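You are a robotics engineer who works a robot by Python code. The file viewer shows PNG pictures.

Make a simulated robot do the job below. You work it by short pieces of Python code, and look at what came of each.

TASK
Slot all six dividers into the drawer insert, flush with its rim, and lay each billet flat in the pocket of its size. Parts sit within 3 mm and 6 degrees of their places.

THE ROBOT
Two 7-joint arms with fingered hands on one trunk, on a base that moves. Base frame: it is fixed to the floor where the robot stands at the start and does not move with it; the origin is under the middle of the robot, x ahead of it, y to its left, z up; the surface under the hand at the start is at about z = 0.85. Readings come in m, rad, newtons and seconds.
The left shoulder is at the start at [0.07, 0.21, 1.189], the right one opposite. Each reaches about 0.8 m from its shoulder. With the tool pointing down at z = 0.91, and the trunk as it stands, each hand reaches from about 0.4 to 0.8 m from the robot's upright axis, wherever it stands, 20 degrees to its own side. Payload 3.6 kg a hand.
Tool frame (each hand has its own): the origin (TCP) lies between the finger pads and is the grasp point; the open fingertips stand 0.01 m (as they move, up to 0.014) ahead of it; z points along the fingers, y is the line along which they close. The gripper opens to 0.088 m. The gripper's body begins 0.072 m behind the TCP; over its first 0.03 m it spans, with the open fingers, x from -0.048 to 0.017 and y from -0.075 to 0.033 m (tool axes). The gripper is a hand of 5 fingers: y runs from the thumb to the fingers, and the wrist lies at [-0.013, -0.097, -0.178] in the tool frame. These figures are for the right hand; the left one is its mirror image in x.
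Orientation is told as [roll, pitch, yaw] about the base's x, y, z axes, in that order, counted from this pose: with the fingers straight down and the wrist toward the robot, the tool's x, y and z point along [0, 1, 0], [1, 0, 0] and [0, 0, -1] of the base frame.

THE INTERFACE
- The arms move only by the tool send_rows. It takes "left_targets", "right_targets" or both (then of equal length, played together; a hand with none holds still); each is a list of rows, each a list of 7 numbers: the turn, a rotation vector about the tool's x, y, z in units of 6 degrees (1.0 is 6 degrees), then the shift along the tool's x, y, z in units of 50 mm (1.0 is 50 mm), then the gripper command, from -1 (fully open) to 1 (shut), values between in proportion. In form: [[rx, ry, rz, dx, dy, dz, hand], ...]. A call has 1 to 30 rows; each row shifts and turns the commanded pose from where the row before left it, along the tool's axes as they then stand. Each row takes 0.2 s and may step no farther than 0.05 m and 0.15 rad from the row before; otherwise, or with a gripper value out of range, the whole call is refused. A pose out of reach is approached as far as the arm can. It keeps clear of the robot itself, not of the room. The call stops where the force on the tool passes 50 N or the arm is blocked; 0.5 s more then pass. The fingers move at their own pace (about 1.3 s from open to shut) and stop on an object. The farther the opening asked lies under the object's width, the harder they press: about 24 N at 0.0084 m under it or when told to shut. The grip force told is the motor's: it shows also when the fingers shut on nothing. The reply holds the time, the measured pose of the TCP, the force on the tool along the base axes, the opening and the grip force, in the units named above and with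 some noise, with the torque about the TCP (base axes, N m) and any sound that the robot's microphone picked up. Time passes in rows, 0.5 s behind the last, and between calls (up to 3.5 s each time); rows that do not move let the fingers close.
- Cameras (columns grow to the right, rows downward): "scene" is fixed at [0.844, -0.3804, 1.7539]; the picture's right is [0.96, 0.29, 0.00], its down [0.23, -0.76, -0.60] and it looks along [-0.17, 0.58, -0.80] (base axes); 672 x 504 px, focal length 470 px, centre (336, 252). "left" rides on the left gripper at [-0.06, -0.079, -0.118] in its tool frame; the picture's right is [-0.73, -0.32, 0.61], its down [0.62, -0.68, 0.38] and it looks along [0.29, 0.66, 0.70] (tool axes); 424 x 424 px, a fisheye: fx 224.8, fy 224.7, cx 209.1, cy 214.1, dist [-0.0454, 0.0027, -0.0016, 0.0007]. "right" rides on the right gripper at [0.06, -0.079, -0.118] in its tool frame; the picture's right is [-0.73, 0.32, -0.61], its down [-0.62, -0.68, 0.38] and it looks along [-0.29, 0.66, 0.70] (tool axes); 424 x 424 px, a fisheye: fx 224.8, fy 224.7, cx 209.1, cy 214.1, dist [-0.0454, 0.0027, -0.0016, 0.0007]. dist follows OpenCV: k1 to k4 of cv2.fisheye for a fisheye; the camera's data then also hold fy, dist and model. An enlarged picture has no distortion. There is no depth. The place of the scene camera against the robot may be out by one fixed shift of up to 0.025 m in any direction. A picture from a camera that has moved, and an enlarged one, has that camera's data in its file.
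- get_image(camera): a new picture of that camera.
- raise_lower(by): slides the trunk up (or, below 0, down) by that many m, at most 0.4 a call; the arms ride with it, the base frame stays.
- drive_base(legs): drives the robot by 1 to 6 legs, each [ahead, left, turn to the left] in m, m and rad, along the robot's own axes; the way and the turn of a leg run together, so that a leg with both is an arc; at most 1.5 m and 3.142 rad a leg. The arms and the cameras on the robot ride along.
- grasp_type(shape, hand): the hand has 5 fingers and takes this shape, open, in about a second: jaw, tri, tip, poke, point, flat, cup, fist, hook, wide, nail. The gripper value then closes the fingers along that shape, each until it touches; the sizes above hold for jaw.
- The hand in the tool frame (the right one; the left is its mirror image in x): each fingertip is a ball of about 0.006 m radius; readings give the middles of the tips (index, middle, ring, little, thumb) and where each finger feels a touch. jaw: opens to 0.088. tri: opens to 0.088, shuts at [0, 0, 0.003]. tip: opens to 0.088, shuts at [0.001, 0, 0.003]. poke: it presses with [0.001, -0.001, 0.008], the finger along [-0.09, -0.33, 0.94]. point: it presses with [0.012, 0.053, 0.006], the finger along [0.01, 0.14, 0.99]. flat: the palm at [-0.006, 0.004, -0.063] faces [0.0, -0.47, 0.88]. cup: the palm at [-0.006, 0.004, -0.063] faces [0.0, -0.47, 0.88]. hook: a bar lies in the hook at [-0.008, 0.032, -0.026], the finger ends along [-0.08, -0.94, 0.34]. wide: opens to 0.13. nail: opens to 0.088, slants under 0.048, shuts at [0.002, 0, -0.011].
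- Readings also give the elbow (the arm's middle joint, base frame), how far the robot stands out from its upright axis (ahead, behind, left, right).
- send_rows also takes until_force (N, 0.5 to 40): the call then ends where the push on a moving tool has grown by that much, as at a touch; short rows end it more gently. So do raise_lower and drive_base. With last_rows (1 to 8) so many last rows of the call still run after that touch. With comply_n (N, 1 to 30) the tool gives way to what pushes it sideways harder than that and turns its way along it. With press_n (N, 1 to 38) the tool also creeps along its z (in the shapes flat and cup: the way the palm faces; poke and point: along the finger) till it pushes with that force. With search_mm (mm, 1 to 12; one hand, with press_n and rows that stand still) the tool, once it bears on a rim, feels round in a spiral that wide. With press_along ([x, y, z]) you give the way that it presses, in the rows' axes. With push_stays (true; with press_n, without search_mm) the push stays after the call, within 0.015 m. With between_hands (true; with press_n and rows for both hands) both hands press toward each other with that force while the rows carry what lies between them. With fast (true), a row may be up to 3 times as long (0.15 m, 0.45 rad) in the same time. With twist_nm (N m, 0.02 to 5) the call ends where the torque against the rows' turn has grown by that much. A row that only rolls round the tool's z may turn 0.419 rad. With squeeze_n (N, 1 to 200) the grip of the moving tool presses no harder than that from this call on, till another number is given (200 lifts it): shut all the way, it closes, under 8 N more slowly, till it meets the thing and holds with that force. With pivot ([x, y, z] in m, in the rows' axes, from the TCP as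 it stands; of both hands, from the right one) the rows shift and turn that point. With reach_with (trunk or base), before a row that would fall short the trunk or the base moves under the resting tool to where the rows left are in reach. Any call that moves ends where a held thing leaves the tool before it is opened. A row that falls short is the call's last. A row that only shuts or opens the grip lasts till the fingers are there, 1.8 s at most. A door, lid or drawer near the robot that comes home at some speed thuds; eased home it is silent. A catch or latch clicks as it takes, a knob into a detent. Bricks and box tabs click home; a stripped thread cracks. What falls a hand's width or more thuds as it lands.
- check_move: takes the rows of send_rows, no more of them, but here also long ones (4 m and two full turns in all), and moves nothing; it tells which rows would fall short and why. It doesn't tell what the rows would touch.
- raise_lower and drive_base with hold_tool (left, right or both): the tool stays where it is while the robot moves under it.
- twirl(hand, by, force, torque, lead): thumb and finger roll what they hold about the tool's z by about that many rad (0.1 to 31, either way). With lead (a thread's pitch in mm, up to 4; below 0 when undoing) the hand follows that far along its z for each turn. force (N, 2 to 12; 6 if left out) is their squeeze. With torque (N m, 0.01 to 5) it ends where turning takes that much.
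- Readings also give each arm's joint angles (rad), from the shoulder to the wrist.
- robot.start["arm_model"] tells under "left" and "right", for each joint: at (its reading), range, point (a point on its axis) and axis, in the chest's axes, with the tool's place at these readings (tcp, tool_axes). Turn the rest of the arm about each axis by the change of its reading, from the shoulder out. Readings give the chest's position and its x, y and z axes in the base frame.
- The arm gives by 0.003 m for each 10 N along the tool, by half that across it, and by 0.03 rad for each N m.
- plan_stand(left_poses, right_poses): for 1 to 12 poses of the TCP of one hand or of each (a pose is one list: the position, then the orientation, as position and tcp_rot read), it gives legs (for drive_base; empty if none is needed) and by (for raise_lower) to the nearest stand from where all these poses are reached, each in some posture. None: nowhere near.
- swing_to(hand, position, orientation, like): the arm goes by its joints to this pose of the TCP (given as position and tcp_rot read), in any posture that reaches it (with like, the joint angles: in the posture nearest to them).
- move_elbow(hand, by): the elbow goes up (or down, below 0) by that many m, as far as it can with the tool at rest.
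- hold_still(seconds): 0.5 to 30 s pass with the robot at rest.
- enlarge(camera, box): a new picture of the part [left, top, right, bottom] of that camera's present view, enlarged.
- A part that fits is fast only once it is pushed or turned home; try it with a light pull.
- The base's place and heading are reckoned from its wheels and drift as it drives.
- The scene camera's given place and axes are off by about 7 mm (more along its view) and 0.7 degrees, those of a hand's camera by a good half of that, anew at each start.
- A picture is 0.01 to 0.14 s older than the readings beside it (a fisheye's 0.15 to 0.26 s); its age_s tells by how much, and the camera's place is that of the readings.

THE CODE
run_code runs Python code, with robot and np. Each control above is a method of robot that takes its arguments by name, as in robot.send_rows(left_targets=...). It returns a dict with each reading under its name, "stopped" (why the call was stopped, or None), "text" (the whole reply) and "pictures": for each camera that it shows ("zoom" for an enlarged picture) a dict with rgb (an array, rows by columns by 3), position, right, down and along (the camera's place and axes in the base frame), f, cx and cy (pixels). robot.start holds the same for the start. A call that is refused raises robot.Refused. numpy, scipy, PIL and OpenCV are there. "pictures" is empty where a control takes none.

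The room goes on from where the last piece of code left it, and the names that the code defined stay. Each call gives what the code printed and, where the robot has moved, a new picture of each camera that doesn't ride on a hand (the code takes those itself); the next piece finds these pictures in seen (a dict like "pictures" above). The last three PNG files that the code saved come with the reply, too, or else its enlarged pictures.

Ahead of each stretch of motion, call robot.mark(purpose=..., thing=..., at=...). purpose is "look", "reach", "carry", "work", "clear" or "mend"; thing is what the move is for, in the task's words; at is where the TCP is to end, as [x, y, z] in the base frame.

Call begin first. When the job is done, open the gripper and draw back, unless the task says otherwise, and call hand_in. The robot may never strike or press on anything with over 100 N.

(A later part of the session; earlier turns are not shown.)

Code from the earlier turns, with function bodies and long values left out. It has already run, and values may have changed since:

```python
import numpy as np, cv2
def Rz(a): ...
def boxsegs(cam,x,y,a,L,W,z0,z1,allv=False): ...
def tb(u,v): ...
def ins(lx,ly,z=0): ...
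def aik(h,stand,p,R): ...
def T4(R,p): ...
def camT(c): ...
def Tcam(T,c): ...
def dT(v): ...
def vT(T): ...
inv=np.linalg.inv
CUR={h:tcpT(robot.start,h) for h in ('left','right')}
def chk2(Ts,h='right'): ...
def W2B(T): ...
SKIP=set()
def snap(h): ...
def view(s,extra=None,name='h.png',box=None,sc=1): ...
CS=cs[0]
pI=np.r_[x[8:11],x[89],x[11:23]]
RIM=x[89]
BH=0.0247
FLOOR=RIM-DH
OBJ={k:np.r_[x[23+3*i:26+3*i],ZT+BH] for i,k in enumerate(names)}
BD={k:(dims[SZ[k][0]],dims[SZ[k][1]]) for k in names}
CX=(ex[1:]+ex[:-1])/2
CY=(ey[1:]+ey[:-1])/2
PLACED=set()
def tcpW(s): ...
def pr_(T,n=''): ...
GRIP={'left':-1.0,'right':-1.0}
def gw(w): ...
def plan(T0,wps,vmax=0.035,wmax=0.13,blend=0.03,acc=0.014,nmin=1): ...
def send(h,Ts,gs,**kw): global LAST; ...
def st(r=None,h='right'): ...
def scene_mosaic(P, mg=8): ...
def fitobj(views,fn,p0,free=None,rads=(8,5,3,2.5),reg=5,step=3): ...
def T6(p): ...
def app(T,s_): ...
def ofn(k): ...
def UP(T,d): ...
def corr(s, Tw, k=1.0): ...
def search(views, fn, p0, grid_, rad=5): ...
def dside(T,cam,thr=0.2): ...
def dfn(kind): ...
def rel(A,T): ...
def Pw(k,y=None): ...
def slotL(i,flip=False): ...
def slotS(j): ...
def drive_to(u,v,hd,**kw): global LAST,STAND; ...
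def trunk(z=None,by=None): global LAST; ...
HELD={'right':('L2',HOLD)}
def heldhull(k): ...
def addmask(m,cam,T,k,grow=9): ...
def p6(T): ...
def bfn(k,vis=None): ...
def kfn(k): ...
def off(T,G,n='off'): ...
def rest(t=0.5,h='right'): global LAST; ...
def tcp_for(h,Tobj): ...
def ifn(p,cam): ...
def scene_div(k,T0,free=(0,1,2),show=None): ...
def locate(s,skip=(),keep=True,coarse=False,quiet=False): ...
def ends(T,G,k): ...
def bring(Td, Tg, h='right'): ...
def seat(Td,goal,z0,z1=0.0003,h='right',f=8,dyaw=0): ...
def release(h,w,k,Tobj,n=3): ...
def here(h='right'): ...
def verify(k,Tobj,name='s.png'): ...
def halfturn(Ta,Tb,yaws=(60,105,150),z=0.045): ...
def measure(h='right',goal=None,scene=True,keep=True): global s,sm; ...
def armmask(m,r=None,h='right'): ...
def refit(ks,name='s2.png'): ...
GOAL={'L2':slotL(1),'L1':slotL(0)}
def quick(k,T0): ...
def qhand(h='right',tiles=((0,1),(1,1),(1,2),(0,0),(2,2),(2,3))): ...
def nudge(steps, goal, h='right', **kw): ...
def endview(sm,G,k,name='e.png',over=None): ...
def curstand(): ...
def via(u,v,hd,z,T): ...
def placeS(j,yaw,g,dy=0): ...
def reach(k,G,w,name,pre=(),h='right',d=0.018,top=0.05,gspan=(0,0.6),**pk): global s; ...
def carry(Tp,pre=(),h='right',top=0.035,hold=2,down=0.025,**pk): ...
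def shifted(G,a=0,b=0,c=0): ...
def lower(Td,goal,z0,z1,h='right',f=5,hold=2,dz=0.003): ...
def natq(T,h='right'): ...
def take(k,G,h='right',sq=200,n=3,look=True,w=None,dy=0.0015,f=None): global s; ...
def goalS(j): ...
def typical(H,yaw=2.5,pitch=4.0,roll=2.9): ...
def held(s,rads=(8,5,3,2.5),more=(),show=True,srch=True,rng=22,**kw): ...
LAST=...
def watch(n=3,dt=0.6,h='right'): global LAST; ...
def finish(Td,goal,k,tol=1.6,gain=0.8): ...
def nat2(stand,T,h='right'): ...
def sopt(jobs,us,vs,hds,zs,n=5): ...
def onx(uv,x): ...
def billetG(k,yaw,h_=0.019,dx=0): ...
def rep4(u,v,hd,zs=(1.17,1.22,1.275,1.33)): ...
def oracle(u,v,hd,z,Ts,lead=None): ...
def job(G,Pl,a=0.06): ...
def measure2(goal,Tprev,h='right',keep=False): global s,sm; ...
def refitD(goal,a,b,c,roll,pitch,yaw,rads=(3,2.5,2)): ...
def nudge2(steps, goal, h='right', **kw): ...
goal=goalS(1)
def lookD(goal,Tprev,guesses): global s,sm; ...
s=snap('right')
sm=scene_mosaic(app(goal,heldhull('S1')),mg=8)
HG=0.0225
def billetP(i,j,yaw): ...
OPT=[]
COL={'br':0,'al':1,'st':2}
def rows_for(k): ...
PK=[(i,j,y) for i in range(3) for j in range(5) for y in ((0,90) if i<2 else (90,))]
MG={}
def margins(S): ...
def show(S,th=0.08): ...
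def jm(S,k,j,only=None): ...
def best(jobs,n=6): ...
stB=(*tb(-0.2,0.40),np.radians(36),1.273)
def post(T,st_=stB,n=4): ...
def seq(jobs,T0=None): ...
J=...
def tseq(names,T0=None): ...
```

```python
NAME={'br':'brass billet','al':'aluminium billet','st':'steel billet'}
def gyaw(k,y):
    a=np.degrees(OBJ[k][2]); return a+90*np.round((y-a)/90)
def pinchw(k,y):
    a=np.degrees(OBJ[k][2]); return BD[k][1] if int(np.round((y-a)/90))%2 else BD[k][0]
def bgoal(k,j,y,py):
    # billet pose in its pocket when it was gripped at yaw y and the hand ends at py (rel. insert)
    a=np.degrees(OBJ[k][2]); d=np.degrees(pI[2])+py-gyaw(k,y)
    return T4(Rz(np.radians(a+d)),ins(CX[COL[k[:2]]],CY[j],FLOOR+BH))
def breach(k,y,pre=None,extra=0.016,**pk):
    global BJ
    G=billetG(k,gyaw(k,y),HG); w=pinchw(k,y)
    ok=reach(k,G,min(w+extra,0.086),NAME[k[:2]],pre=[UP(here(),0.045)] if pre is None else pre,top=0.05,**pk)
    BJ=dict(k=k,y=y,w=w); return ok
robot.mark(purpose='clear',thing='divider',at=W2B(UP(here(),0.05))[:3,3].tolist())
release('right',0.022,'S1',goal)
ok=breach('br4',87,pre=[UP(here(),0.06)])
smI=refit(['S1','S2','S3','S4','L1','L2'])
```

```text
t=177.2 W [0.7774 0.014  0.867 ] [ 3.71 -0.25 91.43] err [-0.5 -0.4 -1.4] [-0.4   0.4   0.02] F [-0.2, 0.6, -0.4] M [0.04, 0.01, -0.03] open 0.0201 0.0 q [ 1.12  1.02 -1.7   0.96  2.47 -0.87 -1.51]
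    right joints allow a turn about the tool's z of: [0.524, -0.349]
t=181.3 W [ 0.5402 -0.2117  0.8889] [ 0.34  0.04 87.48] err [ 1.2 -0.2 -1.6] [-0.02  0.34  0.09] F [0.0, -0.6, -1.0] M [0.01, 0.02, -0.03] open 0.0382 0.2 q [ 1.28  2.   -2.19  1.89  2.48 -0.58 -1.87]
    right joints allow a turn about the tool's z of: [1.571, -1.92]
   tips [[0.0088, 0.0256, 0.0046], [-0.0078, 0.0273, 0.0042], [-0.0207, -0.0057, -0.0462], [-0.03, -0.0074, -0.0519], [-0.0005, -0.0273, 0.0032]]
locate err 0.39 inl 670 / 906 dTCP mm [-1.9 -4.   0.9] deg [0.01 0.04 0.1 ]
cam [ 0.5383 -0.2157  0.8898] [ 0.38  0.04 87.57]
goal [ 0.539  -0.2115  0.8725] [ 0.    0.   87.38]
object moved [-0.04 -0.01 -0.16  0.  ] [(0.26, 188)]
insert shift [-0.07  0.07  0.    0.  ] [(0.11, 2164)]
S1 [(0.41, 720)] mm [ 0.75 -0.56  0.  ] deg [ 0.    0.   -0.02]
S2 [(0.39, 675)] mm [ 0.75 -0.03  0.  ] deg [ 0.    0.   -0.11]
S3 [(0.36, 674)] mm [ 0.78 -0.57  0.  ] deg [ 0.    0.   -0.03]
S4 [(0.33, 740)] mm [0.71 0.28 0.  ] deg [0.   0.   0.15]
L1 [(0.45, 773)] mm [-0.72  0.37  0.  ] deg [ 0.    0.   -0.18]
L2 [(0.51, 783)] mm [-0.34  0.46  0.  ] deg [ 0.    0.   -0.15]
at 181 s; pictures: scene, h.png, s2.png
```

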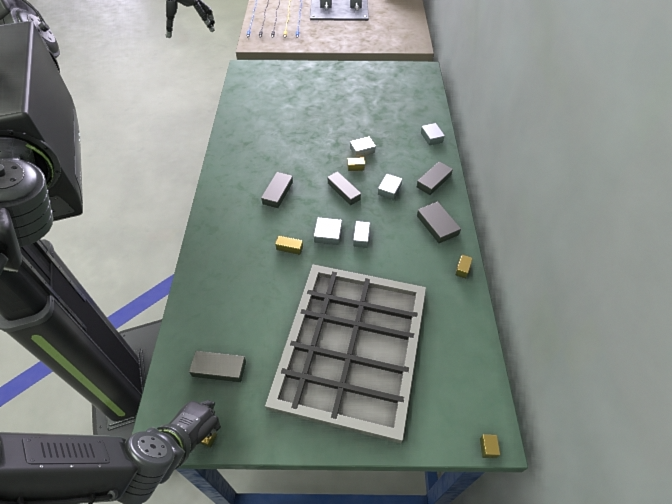

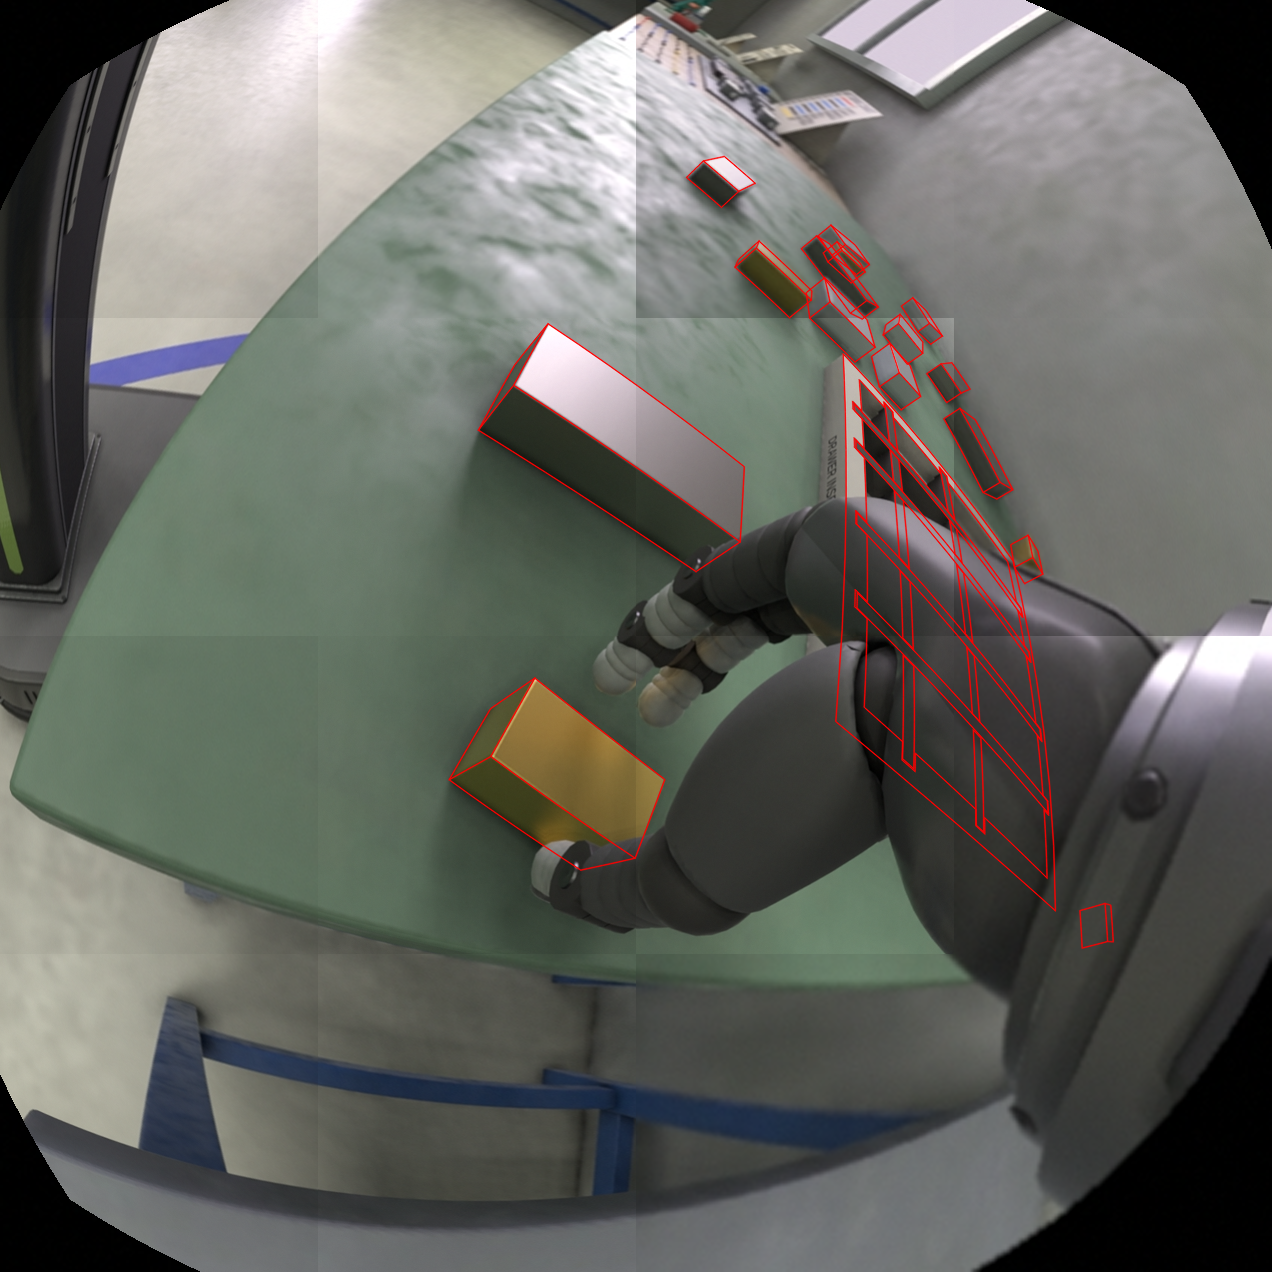

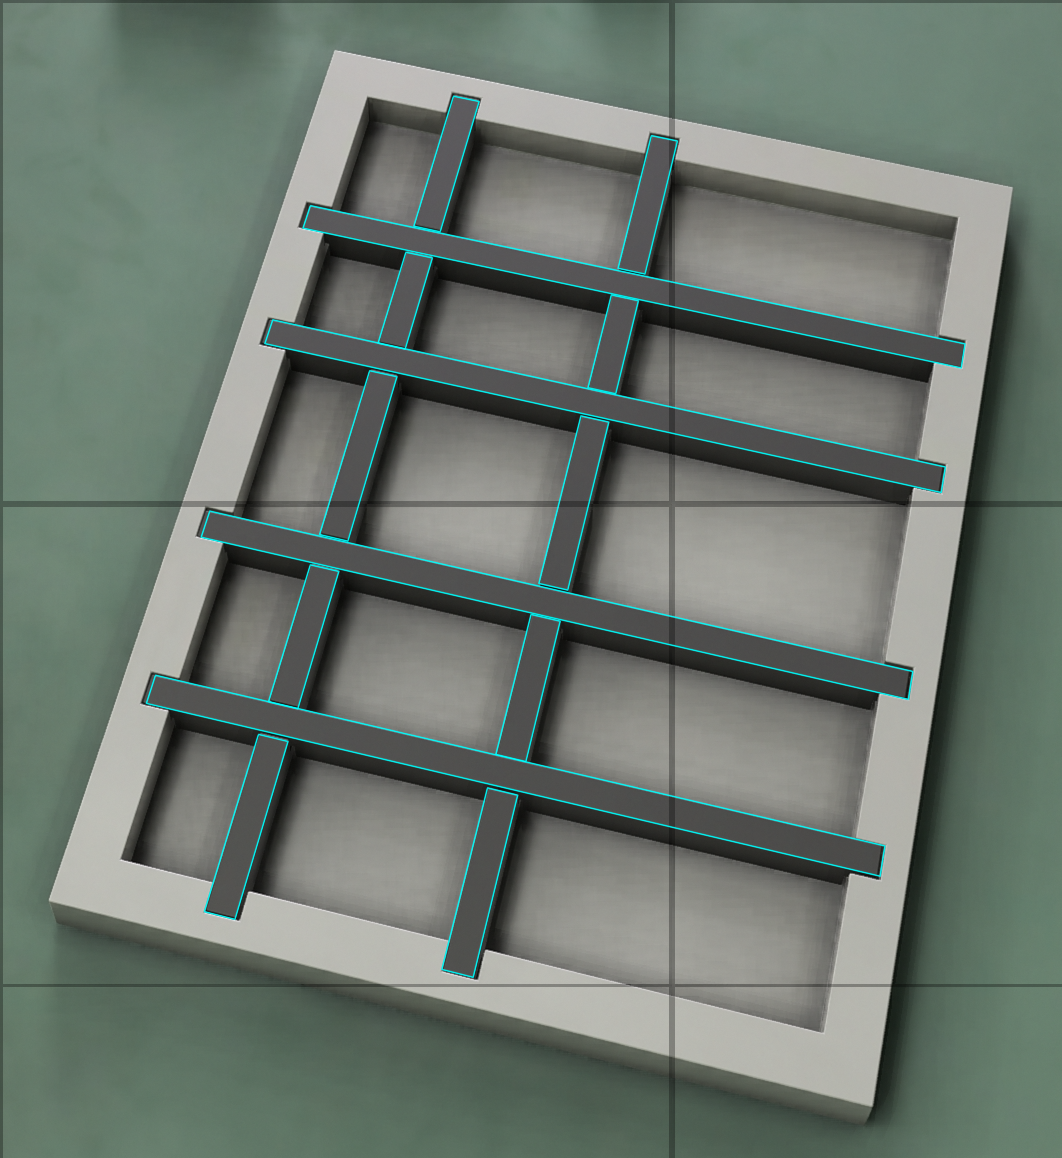

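```python
G=billetG('br4',gyaw('br4',87),HG); Gc=corr(s,G)
pkc=dict(vmax=0.035,wmax=0.12,acc=0.010,blend=0.03)
def tpath(T0,wps,after=(),n=14,pk=pkc):
    Ts=plan(W2B(T0),[W2B(T) for T in wps],**pk); idx=np.unique(np.linspace(0,len(Ts)-1,n).round().astype(int))
    t=chk2([W2B(T0)]+[Ts[i] for i in idx]+[W2B(T) for T in after]); return len(Ts),len(idx)+1,t[:140]
for j in (0,1):
    Pl=billetP(0,j,0)
    for nm,wp in (('straight',[UP(Gc,0.06),UP(Pl,0.05),UP(Pl,0.016)]),):
        for nx in ('st1','br2','st5','al4'):
            print(j,nm,nx,tpath(Gc,wp,[Pl,UP(Pl,0.05)]+seq([J[nx]])))
```

```text
0 straight st1 (19, 15, 'every row is in reach')
0 straight br2 (19, 15, 'every row is in reach')
0 straight st5 (19, 15, 'every row is in reach')
0 straight al4 (19, 15, 'every row is in reach')
1 straight st1 (19, 15, 'every row is in reach')
1 straight br2 (19, 15, 'every row is in reach')
1 straight st5 (19, 15, 'every row is in reach')
1 straight al4 (19, 15, 'every row is in reach')
at 181 s; pictures: scene
```

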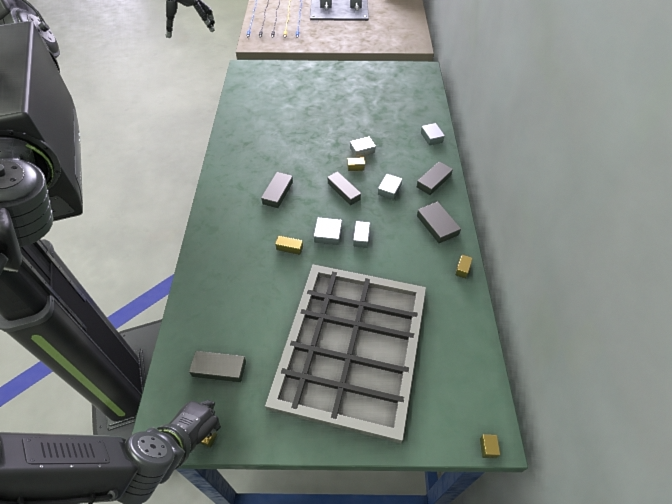

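```python
HG=0.023
def btake(sq,dy=0.0,dx=0.0,upd=True,w=None):
    k,y=BJ['k'],BJ['y']
    if upd:
        p,e=fitobj([s],ofn(k),OBJ[k],[0,1,2]); OBJ[k]=p
    G=billetG(k,gyaw(k,y),HG,dx); BJ['G']=G
    Td=take(k,G,sq=sq,n=2,dy=dy,w=w,f=None); pr_(tcpW(s),'cam'); pr_(G,'goal'); off(Td,T6(OBJ[k]),'billet shift'); return Td
Td=btake(12)
```

```text
t=182.5 W [ 0.5399 -0.2088  0.8719] [-0.07 -0.13 87.59] err [ 0.3 -1.4 -1.8] [0.11 0.3  0.57] F [0.2, 0.4, 1.1] M [-0.03, 0.0, 0.0] open 0.0382 0.1 q [ 1.33  1.96 -2.28  1.87  2.51 -0.54 -1.92]
    right joints allow a turn about the tool's z of: [1.571, -2.443]
t=184.3 W [ 0.5398 -0.2089  0.8715] [-0.07 -0.13 87.48] err [ 0.1 -1.5 -2.2] [0.11 0.3  0.45] F [0.3, -0.3, 0.1] M [0.01, 0.01, -0.02] open 0.0173 12.2 q [ 1.33  1.96 -2.28  1.87  2.51 -0.54 -1.92]
    right_touch: [[0.0078, 0.0097, 0.004], [-0.0068, 0.0094, 0.0029], -, -, [-0.0007, -0.0146, 0.0035]]
    right joints allow a turn about the tool's z of: [1.571, -2.443]
   tips [[0.0072, 0.0144, 0.0041], [-0.0082, 0.0144, 0.0023], [-0.0211, -0.0065, -0.0505], [-0.0298, -0.0063, -0.0556], [-0.0001, -0.0194, 0.0028]]
locate err 0.43 inl 596 / 839 dTCP mm [-2.  -2.   1.3] deg [0.01 0.02 0.03]
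held br4 [(0.22, 201)] slip mm [ 1.3 -1.3 -1.4] deg [ 0.57  0.12 -0.02] | in hand [-1.3 -1.3 -0.3] [  0.57   0.12 179.98]
cam [ 0.5378 -0.2109  0.8729] [-0.05 -0.14 87.5 ]
goal [ 0.5389 -0.2115  0.873 ] [ 0.    0.   87.22]
billet shift mm [ 0.1  -0.73 -1.56] deg [0.71 0.08 0.27]
at 184 s; pictures: scene, h.png
```

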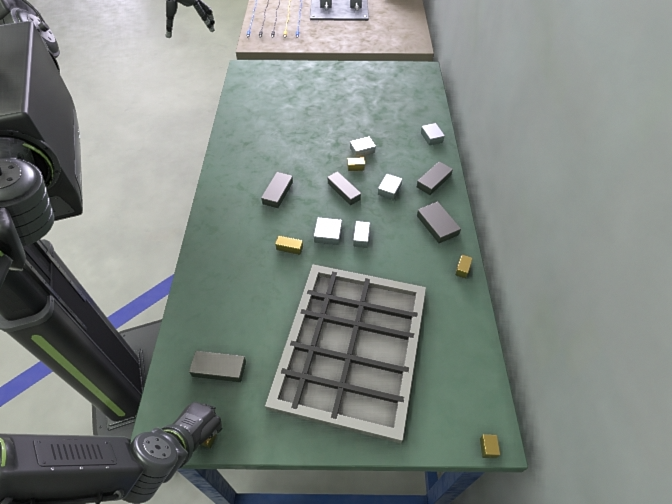

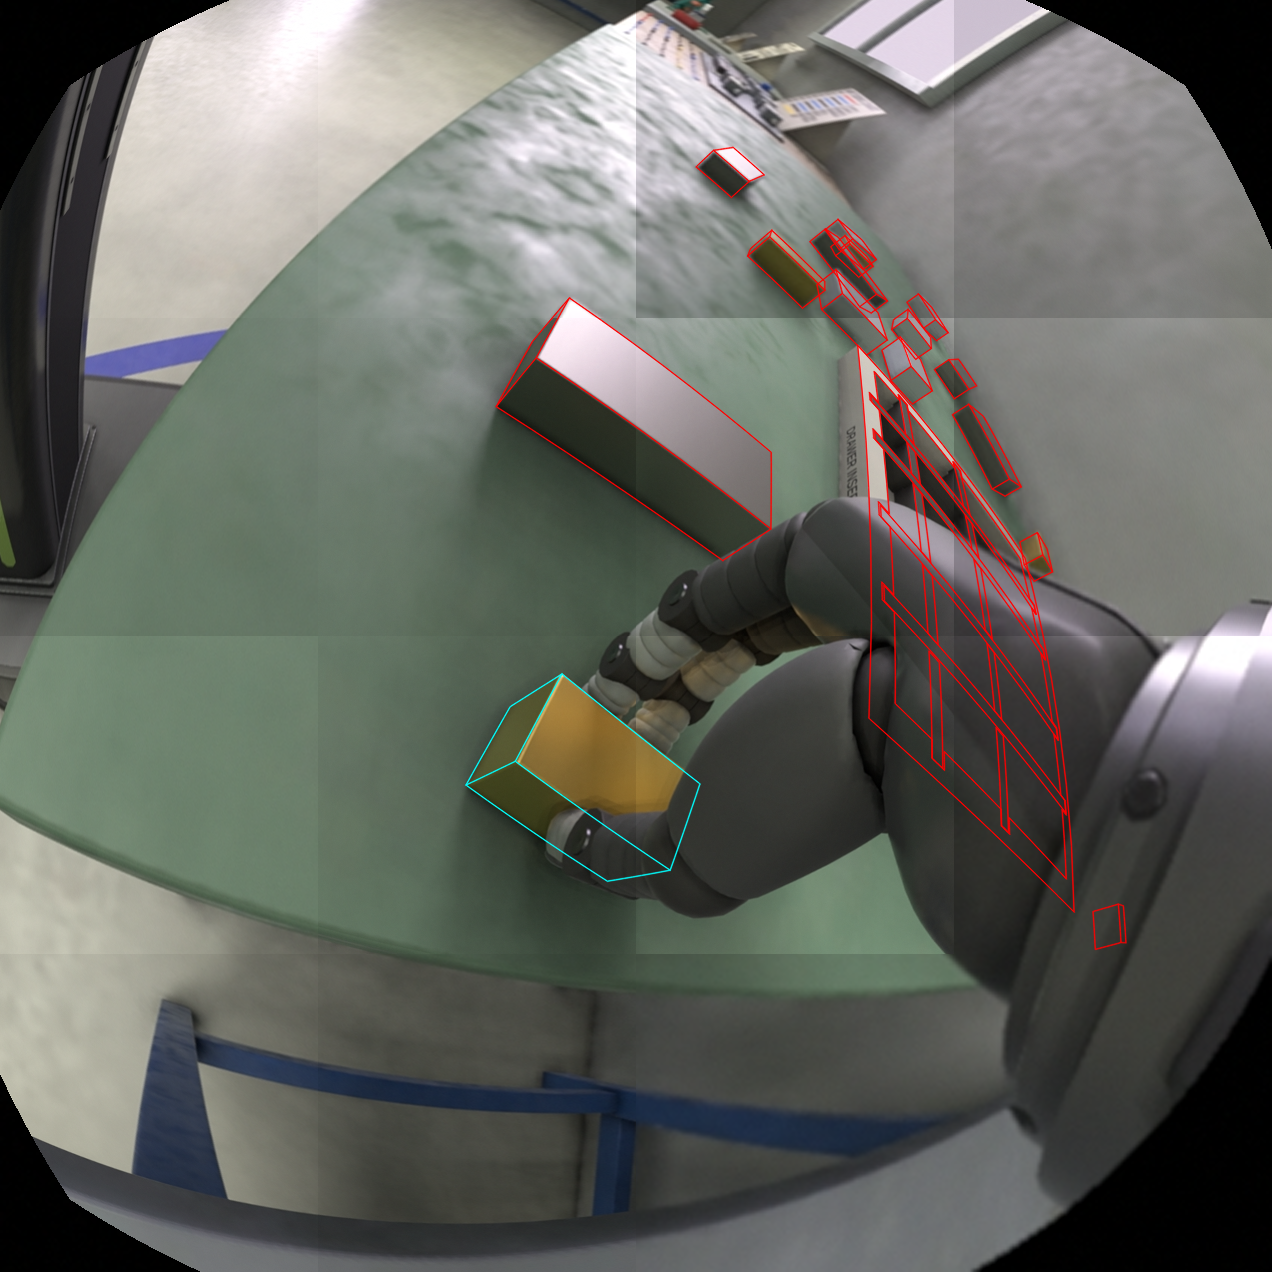

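```python
PIV=T4(np.eye(3),[0,-0.002,0.0035])
def hfn(k,A,H0):
    # billet pose as a change of the in-hand pose about the pinch point
    def pose(q): return A@PIV@dT(np.asarray(q))@inv(PIV)@H0
    def fn(p,cam):
        T=pose(p); c=Tcam(inv(T)@camT(cam),cam); loc=boxsegs(c,0,0,0,*BD[k],-BH,0,False)[0]
        return lambda q: app(pose(q),loc)
    return fn,pose
def fmt(q): return f"rot {np.degrees(q[:3]).round(1)} mm {(q[3:]*1e3).round(1)}"
def bfix():
    # in-hand pose while the billet still lies on the table, and the bias of the free fit
    k=BJ['k']; A=tcpW(s); p,e=fitobj([s],ofn(k),OBJ[k],[0,1,2],rads=(8,5,3,2.5),step=2); H0=inv(A)@T6(p)
    fn,pose=hfn(k,A,H0); q,e6=fitobj([s],fn,np.zeros(6),rads=(3,2.5),step=2)
    BJ.update(H0=H0,bias=q,q=np.zeros(6)); HELD['right']=(k,H0); print('on table',e,'moved',((p-OBJ[k])*[1e3,1e3,57.3,0]).round(2),'in hand',(H0[:3,3]*1e3).round(1),'| free fit',e6,fmt(q))
def bmeasure(goal,scene=True,keep=True,rads=(12,8,5,3,2.5)):
    global s,sm
    k=BJ['k']; s=snap('right'); locate(s,keep=keep); A=tcpW(s); fn,pose=hfn(k,A,BJ['H0']); res=[]
    for dq in ([0,0,0,0,0,0],[0,0,0,0,0,0.002],[0,0,0.06,0,0,0],[0,0,-0.06,0,0,0],[0,0.06,0,0,0,0.001],[0,-0.06,0,0,0,0.001],[0.06,0,0,0,0,0.001],[-0.06,0,0,0,0,0.001]):
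        q0=BJ['q']+dq; q0[4]=0
        try: q,e=fitobj([s],fn,q0,[0,1,2,3,5],rads=rads,step=3); res.append((e[0][1]/(0.4+e[0][0]),q,e))
        except Exception: pass
    _,q5,e5=max(res,key=lambda t:t[0]); q6,e6=fitobj([s],fn,q5,rads=(3,2.5),step=2); q6=q6-BJ['bias']
    print('  5dof',e5,fmt(q5)); print('  6dof',e6,fmt(q6)); q=0.6*q5+0.4*q6
    Td=pose(q); off(Td,goal,'hand cam')
    if scene:
        sm=scene_mosaic(app(Td,heldhull(k)),mg=8); sm['m']=armmask(sm['m'])
        try:
            qs,es=fitobj([s,sm],fn,q,rads=(4,3,2.5),step=2); print('  both',es,fmt(qs)); off(pose(qs),goal,'both')
        except Exception as ex: print('scene: none')
        view(sm,fn(q,CS)(q),name='s.png',box=sm['box'],sc=2)
    BJ['q']=q; HELD['right']=(k,inv(A)@Td); s['extra']=fn(q,s['cam'])(q); view(s,s['extra']); pr_(A,'cam'); return Td
def bcarry(j,py,pre=None,hover=0.0205,**pk):
    global goal
    k=BJ['k']; goal=bgoal(k,j,BJ['y'],py); GOAL[k]=goal; BJ.update(j=j,py=py)
    Tp=tcp_for('right',UP(goal,hover)); robot.mark(purpose='carry',thing=NAME[k[:2]],at=W2B(tcp_for('right',goal))[:3,3].tolist())
    return carry(Tp,pre=[UP(here(),0.06)] if pre is None else pre,top=0.035,hold=2,down=0.018,**{**dict(wmax=0.12),**pk})
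bfix()
if bcarry(0,0): Td=bmeasure(goal)
```

```text
on table [(0.36, 205)] moved [-0.44 -1.52  0.62  0.  ] in hand [-0.8 -2.1 -1.8] | free fit [(0.23, 202)] rot [-0.7  0.1  0.3] mm [-0.5  0.9  1.6]
rows 19
t=190.0 W [ 0.6665 -0.0855  0.8988] [-0.04  0.22  2.85] err [ 1.  -1.2  0.3] [-0.01  0.36  0.15] F [-0.1, -0.6, -1.9] M [-0.04, 0.01, -0.02] open 0.0159 12.3 q [ 1.69  1.54 -2.48  2.13  0.28 -0.94  1.83]
    right_touch: [[0.0085, 0.01, 0.0043], [-0.0074, 0.0099, 0.0037], -, -, [-0.0004, -0.0145, 0.0027]]
    right joints allow a turn about the tool's z of: [1.571, -0.698]
locate err 0.33 inl 1571 / 2006 dTCP mm [-1.4 -0.1 -0.8] deg [-0.   -0.17  0.08]
  5dof [(0.16, 133)] rot [1.5 2.4 0.3] mm [-0.  0.  1.]
  6dof [(0.17, 201)] rot [ 2.2  2.3 -0. ] mm [ 0.5 -0.9 -0.6]
hand cam mm [ 1.31 -0.58 19.55] deg [-1.97  2.32  0.05]
  both [(0.17, 200), (None, 0)] rot [1.5 2.4 0.3] mm [-0.  0.  1.]
both mm [ 1.5  -0.25 18.91] deg [-1.7   2.36 -0.07]
cam [ 0.6651 -0.0856  0.8979] [-0.05  0.05  2.93]
at 190 s; pictures: scene, s.png, h.png
```

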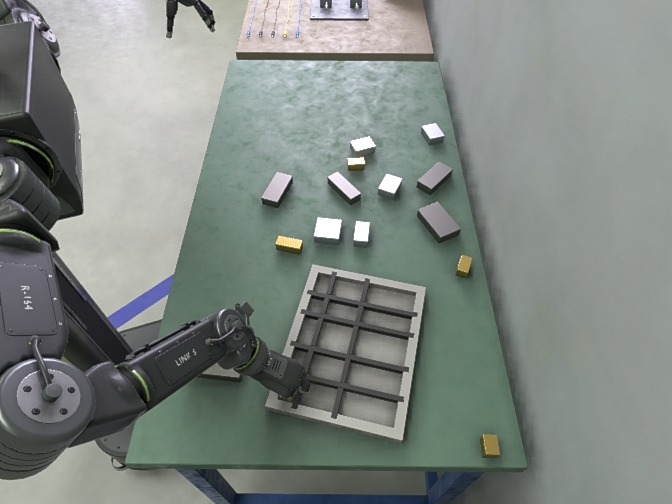

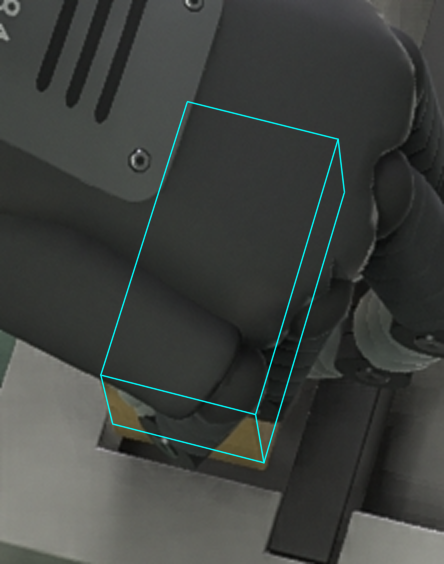

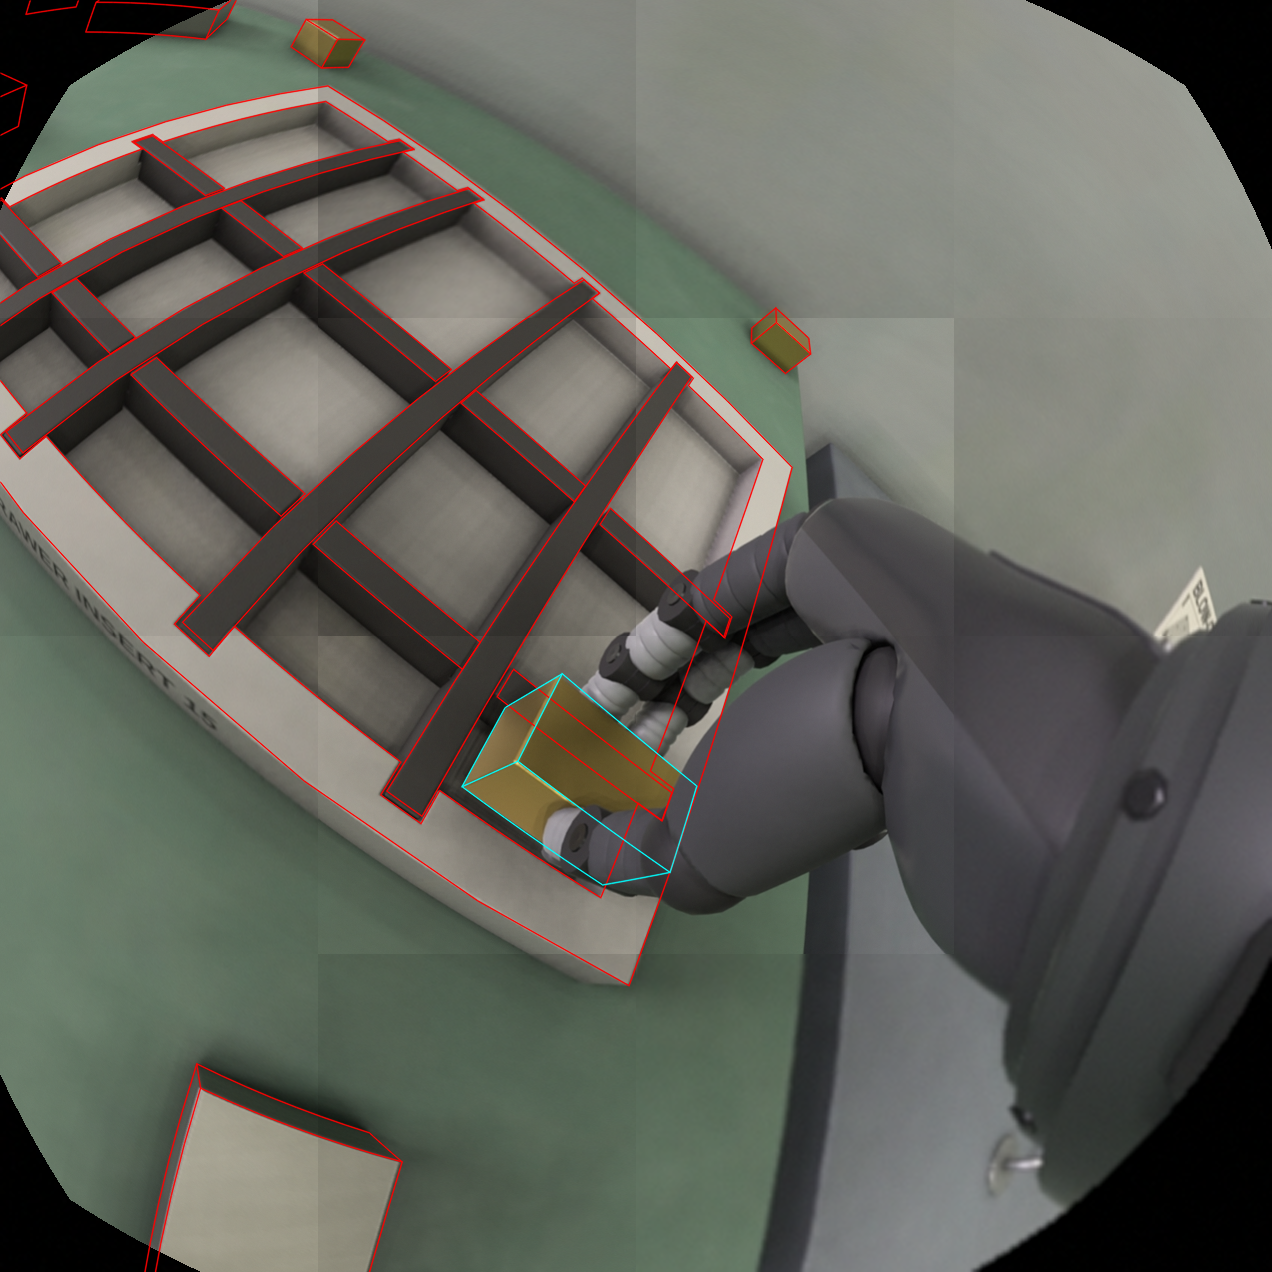

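```python
def tipsT(): return np.array(LAST['right_fingertips'])[[0,1,4]]
def blower(Td,gap=0.001,f=4,level=1.0):
    k=BJ['k']; Tt=goal@inv(HELD['right'][1]); low=app(Tt,tipsT())[:,2].min()-0.0065; d=max(RIM+gap-low,0.0003)
    z0=(inv(goal)@Td)[2,3]; Ta=W2B(bring(Td,UP(goal,min(z0-0.001,0.0185)))); z1=min(z0-0.001,0.0185)
    dd=inv(CUR['right'])@Ta; m=int(np.ceil(max(np.linalg.norm(dd[:3,3])/0.004,np.linalg.norm(vT(dd)[:3])/0.035)))
    Ts=[CUR['right']@dT(vT(dd)*(i+1)/m) for i in range(m-1)]+[Ta]+[UP(Ta,(d-z1)*a) for a in (0.3,0.62,0.87,1)]; Ts+=[Ts[-1]]
    print('drop mm',round(d*1e3,1)); r=send('right',Ts,[GRIP['right']]*len(Ts),until_force=f); st(r); return r
def bottom(Td):
    d=inv(goal)@Td; b=app(d,np.array([[0,0,-BH]]))[0]; w=Rz(pI[2]).T@goal[:3,:3]@np.r_[b[:2],0]
    low=app(tcpW(s),tipsT())[:,2].min()-0.0065
    print('   bottom (insert x,y) mm',(w[:2]*1e3).round(2),'height',round((b[2]+BH)*1e3,1),'tips over rim',round((low-RIM)*1e3,1)); return w[:2]
r=blower(Td)
Td=bmeasure(goal,keep=False); b=bottom(Td)
```

```text
drop mm 3.9
t=191.7 W [ 0.6669 -0.084   0.8817] [-2.56 -1.84  2.79] err [ 0.9 -1.  -1.2] [-0.21  0.27  0.1 ] F [-0.1, 0.5, -1.1] M [0.02, 0.06, -0.01] open 0.016 11.4 q [ 1.53  1.46 -2.38  2.11  0.2  -1.    1.93]
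    right_touch: [[0.0079, 0.0107, 0.0043], [-0.0076, 0.011, 0.0047], -, -, [-0.0008, -0.0156, 0.0038]]
    right joints allow a turn about the tool's z of: [1.396, -0.698]
locate err 0.34 inl 1456 / 1928 dTCP mm [-1.8  0.3  1. ] deg [-0.02 -0.07  0.11]
  5dof [(0.2, 107)] rot [ 1.1  2.1 -0.9] mm [-0.5  0.   0.3]
  6dof [(0.23, 163)] rot [ 1.5  2.3 -1.6] mm [-0.7  0.4  0.9]
hand cam mm [ 0.1  -0.09  4.15] deg [ 0.48 -0.39  1.37]
  both [(0.24, 164), (None, 0)] rot [ 0.8  2.4 -1.3] mm [-1.2  1.3  2.6]
both mm [0.81 1.11 2.21] deg [ 0.9  -0.14  1.49]
cam [ 0.6651 -0.0837  0.8827] [-2.58 -1.92  2.9 ]
   bottom (insert x,y) mm [ 0.12 -0.26] height 4.2 tips over rim 2.0
at 192 s; pictures: scene, s.png, h.png
```

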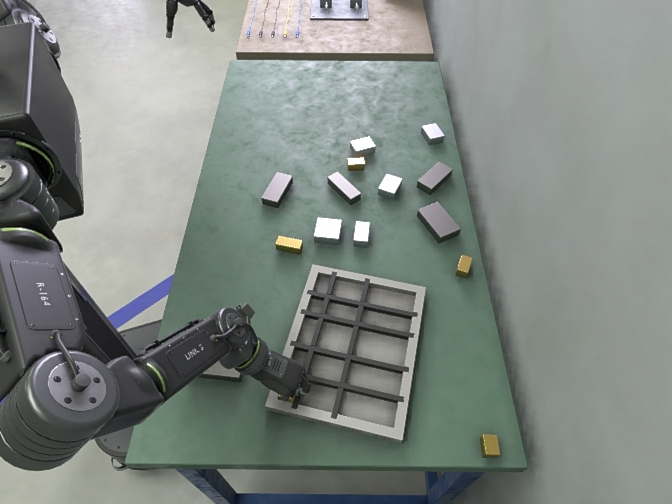

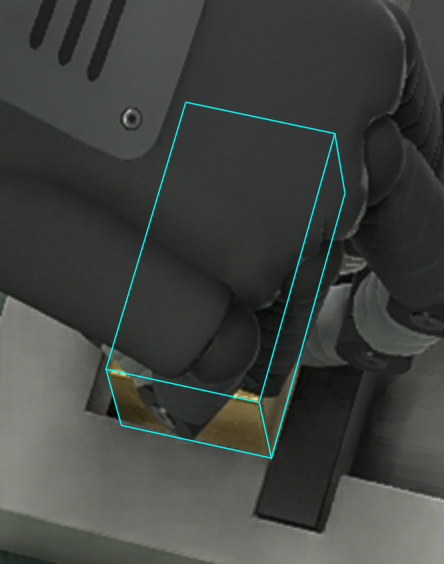

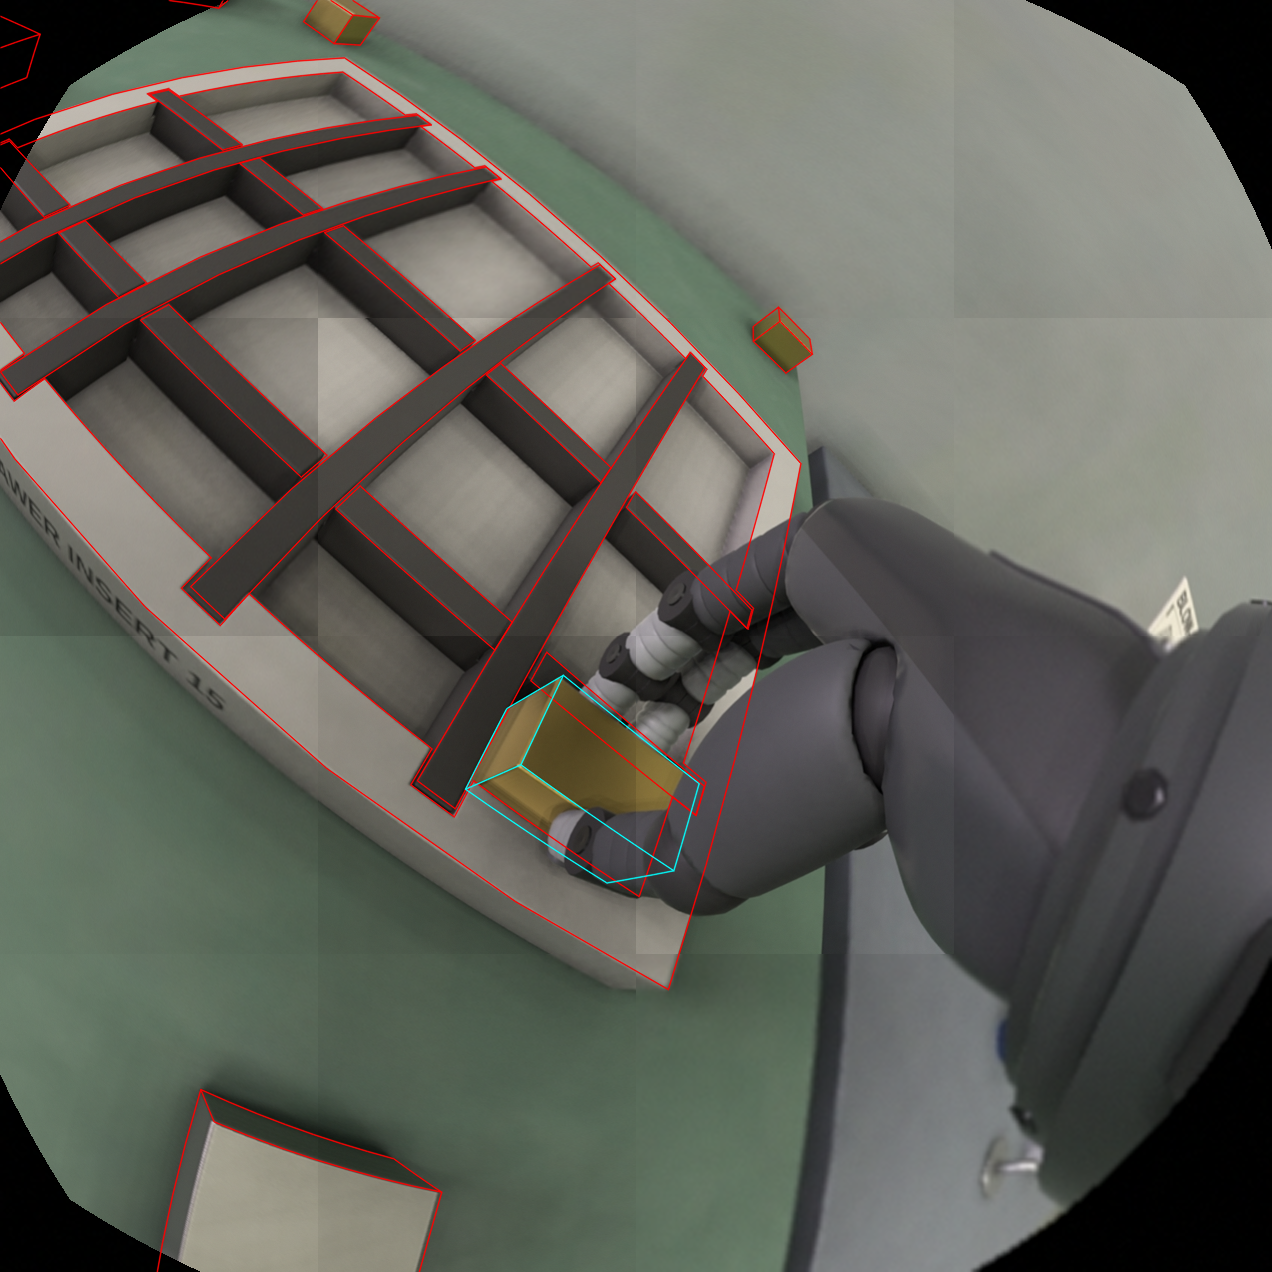

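```python
def poff(k,p=None,tag=''):
    p=OBJ[k] if p is None else p; G=GOAL[k]; d=Rz(pI[2])[:2,:2].T@(p[:2]-G[:2,3]); a=np.degrees((p[2]-p6(G)[2]+np.pi)%(2*np.pi)-np.pi)
    print(f'   {k} {tag} off (insert x,y) mm',(d*1e3).round(2),'yaw',round(a,2)); return d
def brelease(extra=0.008,dz=0.0,n=2,shift=(0,0)):
    global s
    k=BJ['k']; robot.mark(purpose='clear',thing=NAME[k[:2]],at=W2B(UP(here(),0.045))[:3,3].tolist())
    T=UP(here(),-dz); T[:2,3]+=Rz(pI[2])[:2,:2]@np.array(shift); T=W2B(T)
    Ts=([T] if dz or any(shift) else [])+[T]*n; gs=([GRIP['right']] if dz or any(shift) else [])+[gw(BJ['w']+extra)]*n
    r=send('right',Ts,gs); st(r); print('   tips',tipsT().tolist())
    HELD['right']=None; OBJ[k]=p6(goal)[:4]; PLACED.add(k)
    s=snap('right'); locate(s,keep=False); SKIP.discard(k)
    p,e=fitobj([s],ofn(k),OBJ[k],[0,1,2],rads=(12,8,5,3,2.5),step=2); OBJ[k]=p; poff(k,tag=str(e)); view(s,ofn(k)(p,s['cam'])(p))
brelease(0.008,dz=0.001)
```

```text
t=193.6 W [ 0.667  -0.0846  0.8819] [-2.45 -1.73  2.85] err [ 1.  -1.6  0. ] [-0.1   0.38  0.16] F [1.8, -0.3, 5.0] M [0.02, 0.12, 0.0] open 0.0359 0.2 q [ 1.52  1.46 -2.37  2.1   0.2  -0.99  1.93]
    right_touch: [-, -, -, -, [0.0025, -0.0281, 0.0103]]
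    right joints allow a turn about the tool's z of: [1.396, -0.698]
   tips [[0.0086, 0.0222, 0.0032], [-0.0065, 0.0228, 0.0033], [-0.0005, -0.024, 0.002]]
locate err 0.4 inl 1431 / 1983 dTCP mm [-1.3  1.   0.5] deg [-0.08 -0.1   0.09]
   br4 [(0.04, 84)] off (insert x,y) mm [ 1.95 -0.04] yaw 3.2
at 194 s; pictures: scene, h.png
```

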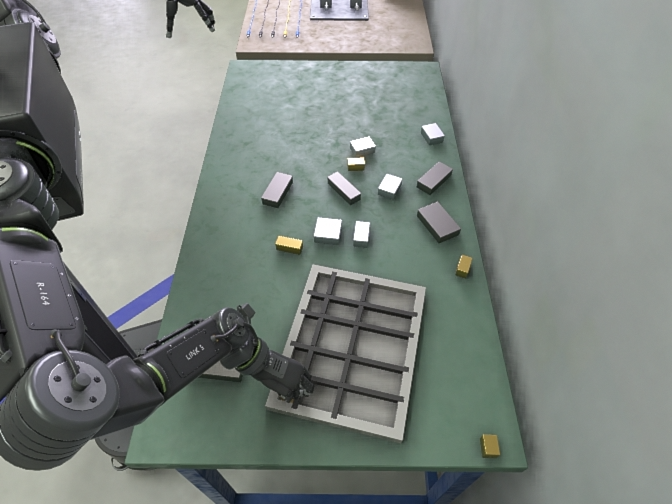

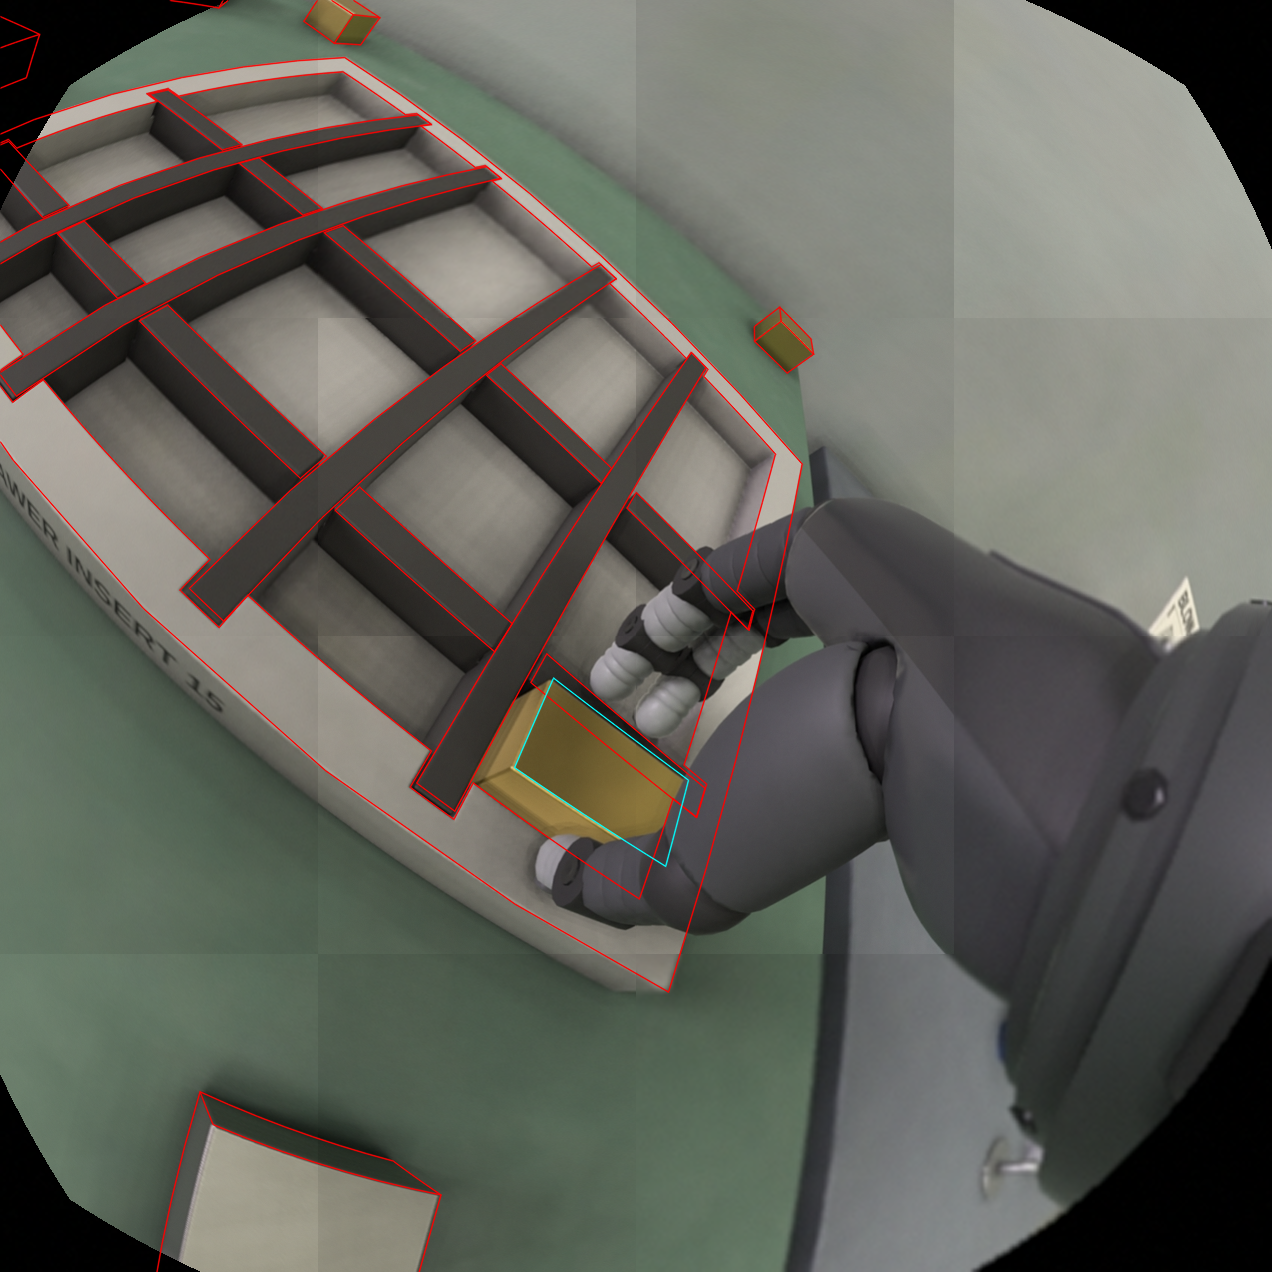

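```python
k='br4'; pg=p6(goal)[:4]
view(s,ofn(k)(pg,s['cam'])(pg),name='h2.png',box=(420,620,740,920),sc=4)
```

```text
at 194 s; pictures: h2.png
```

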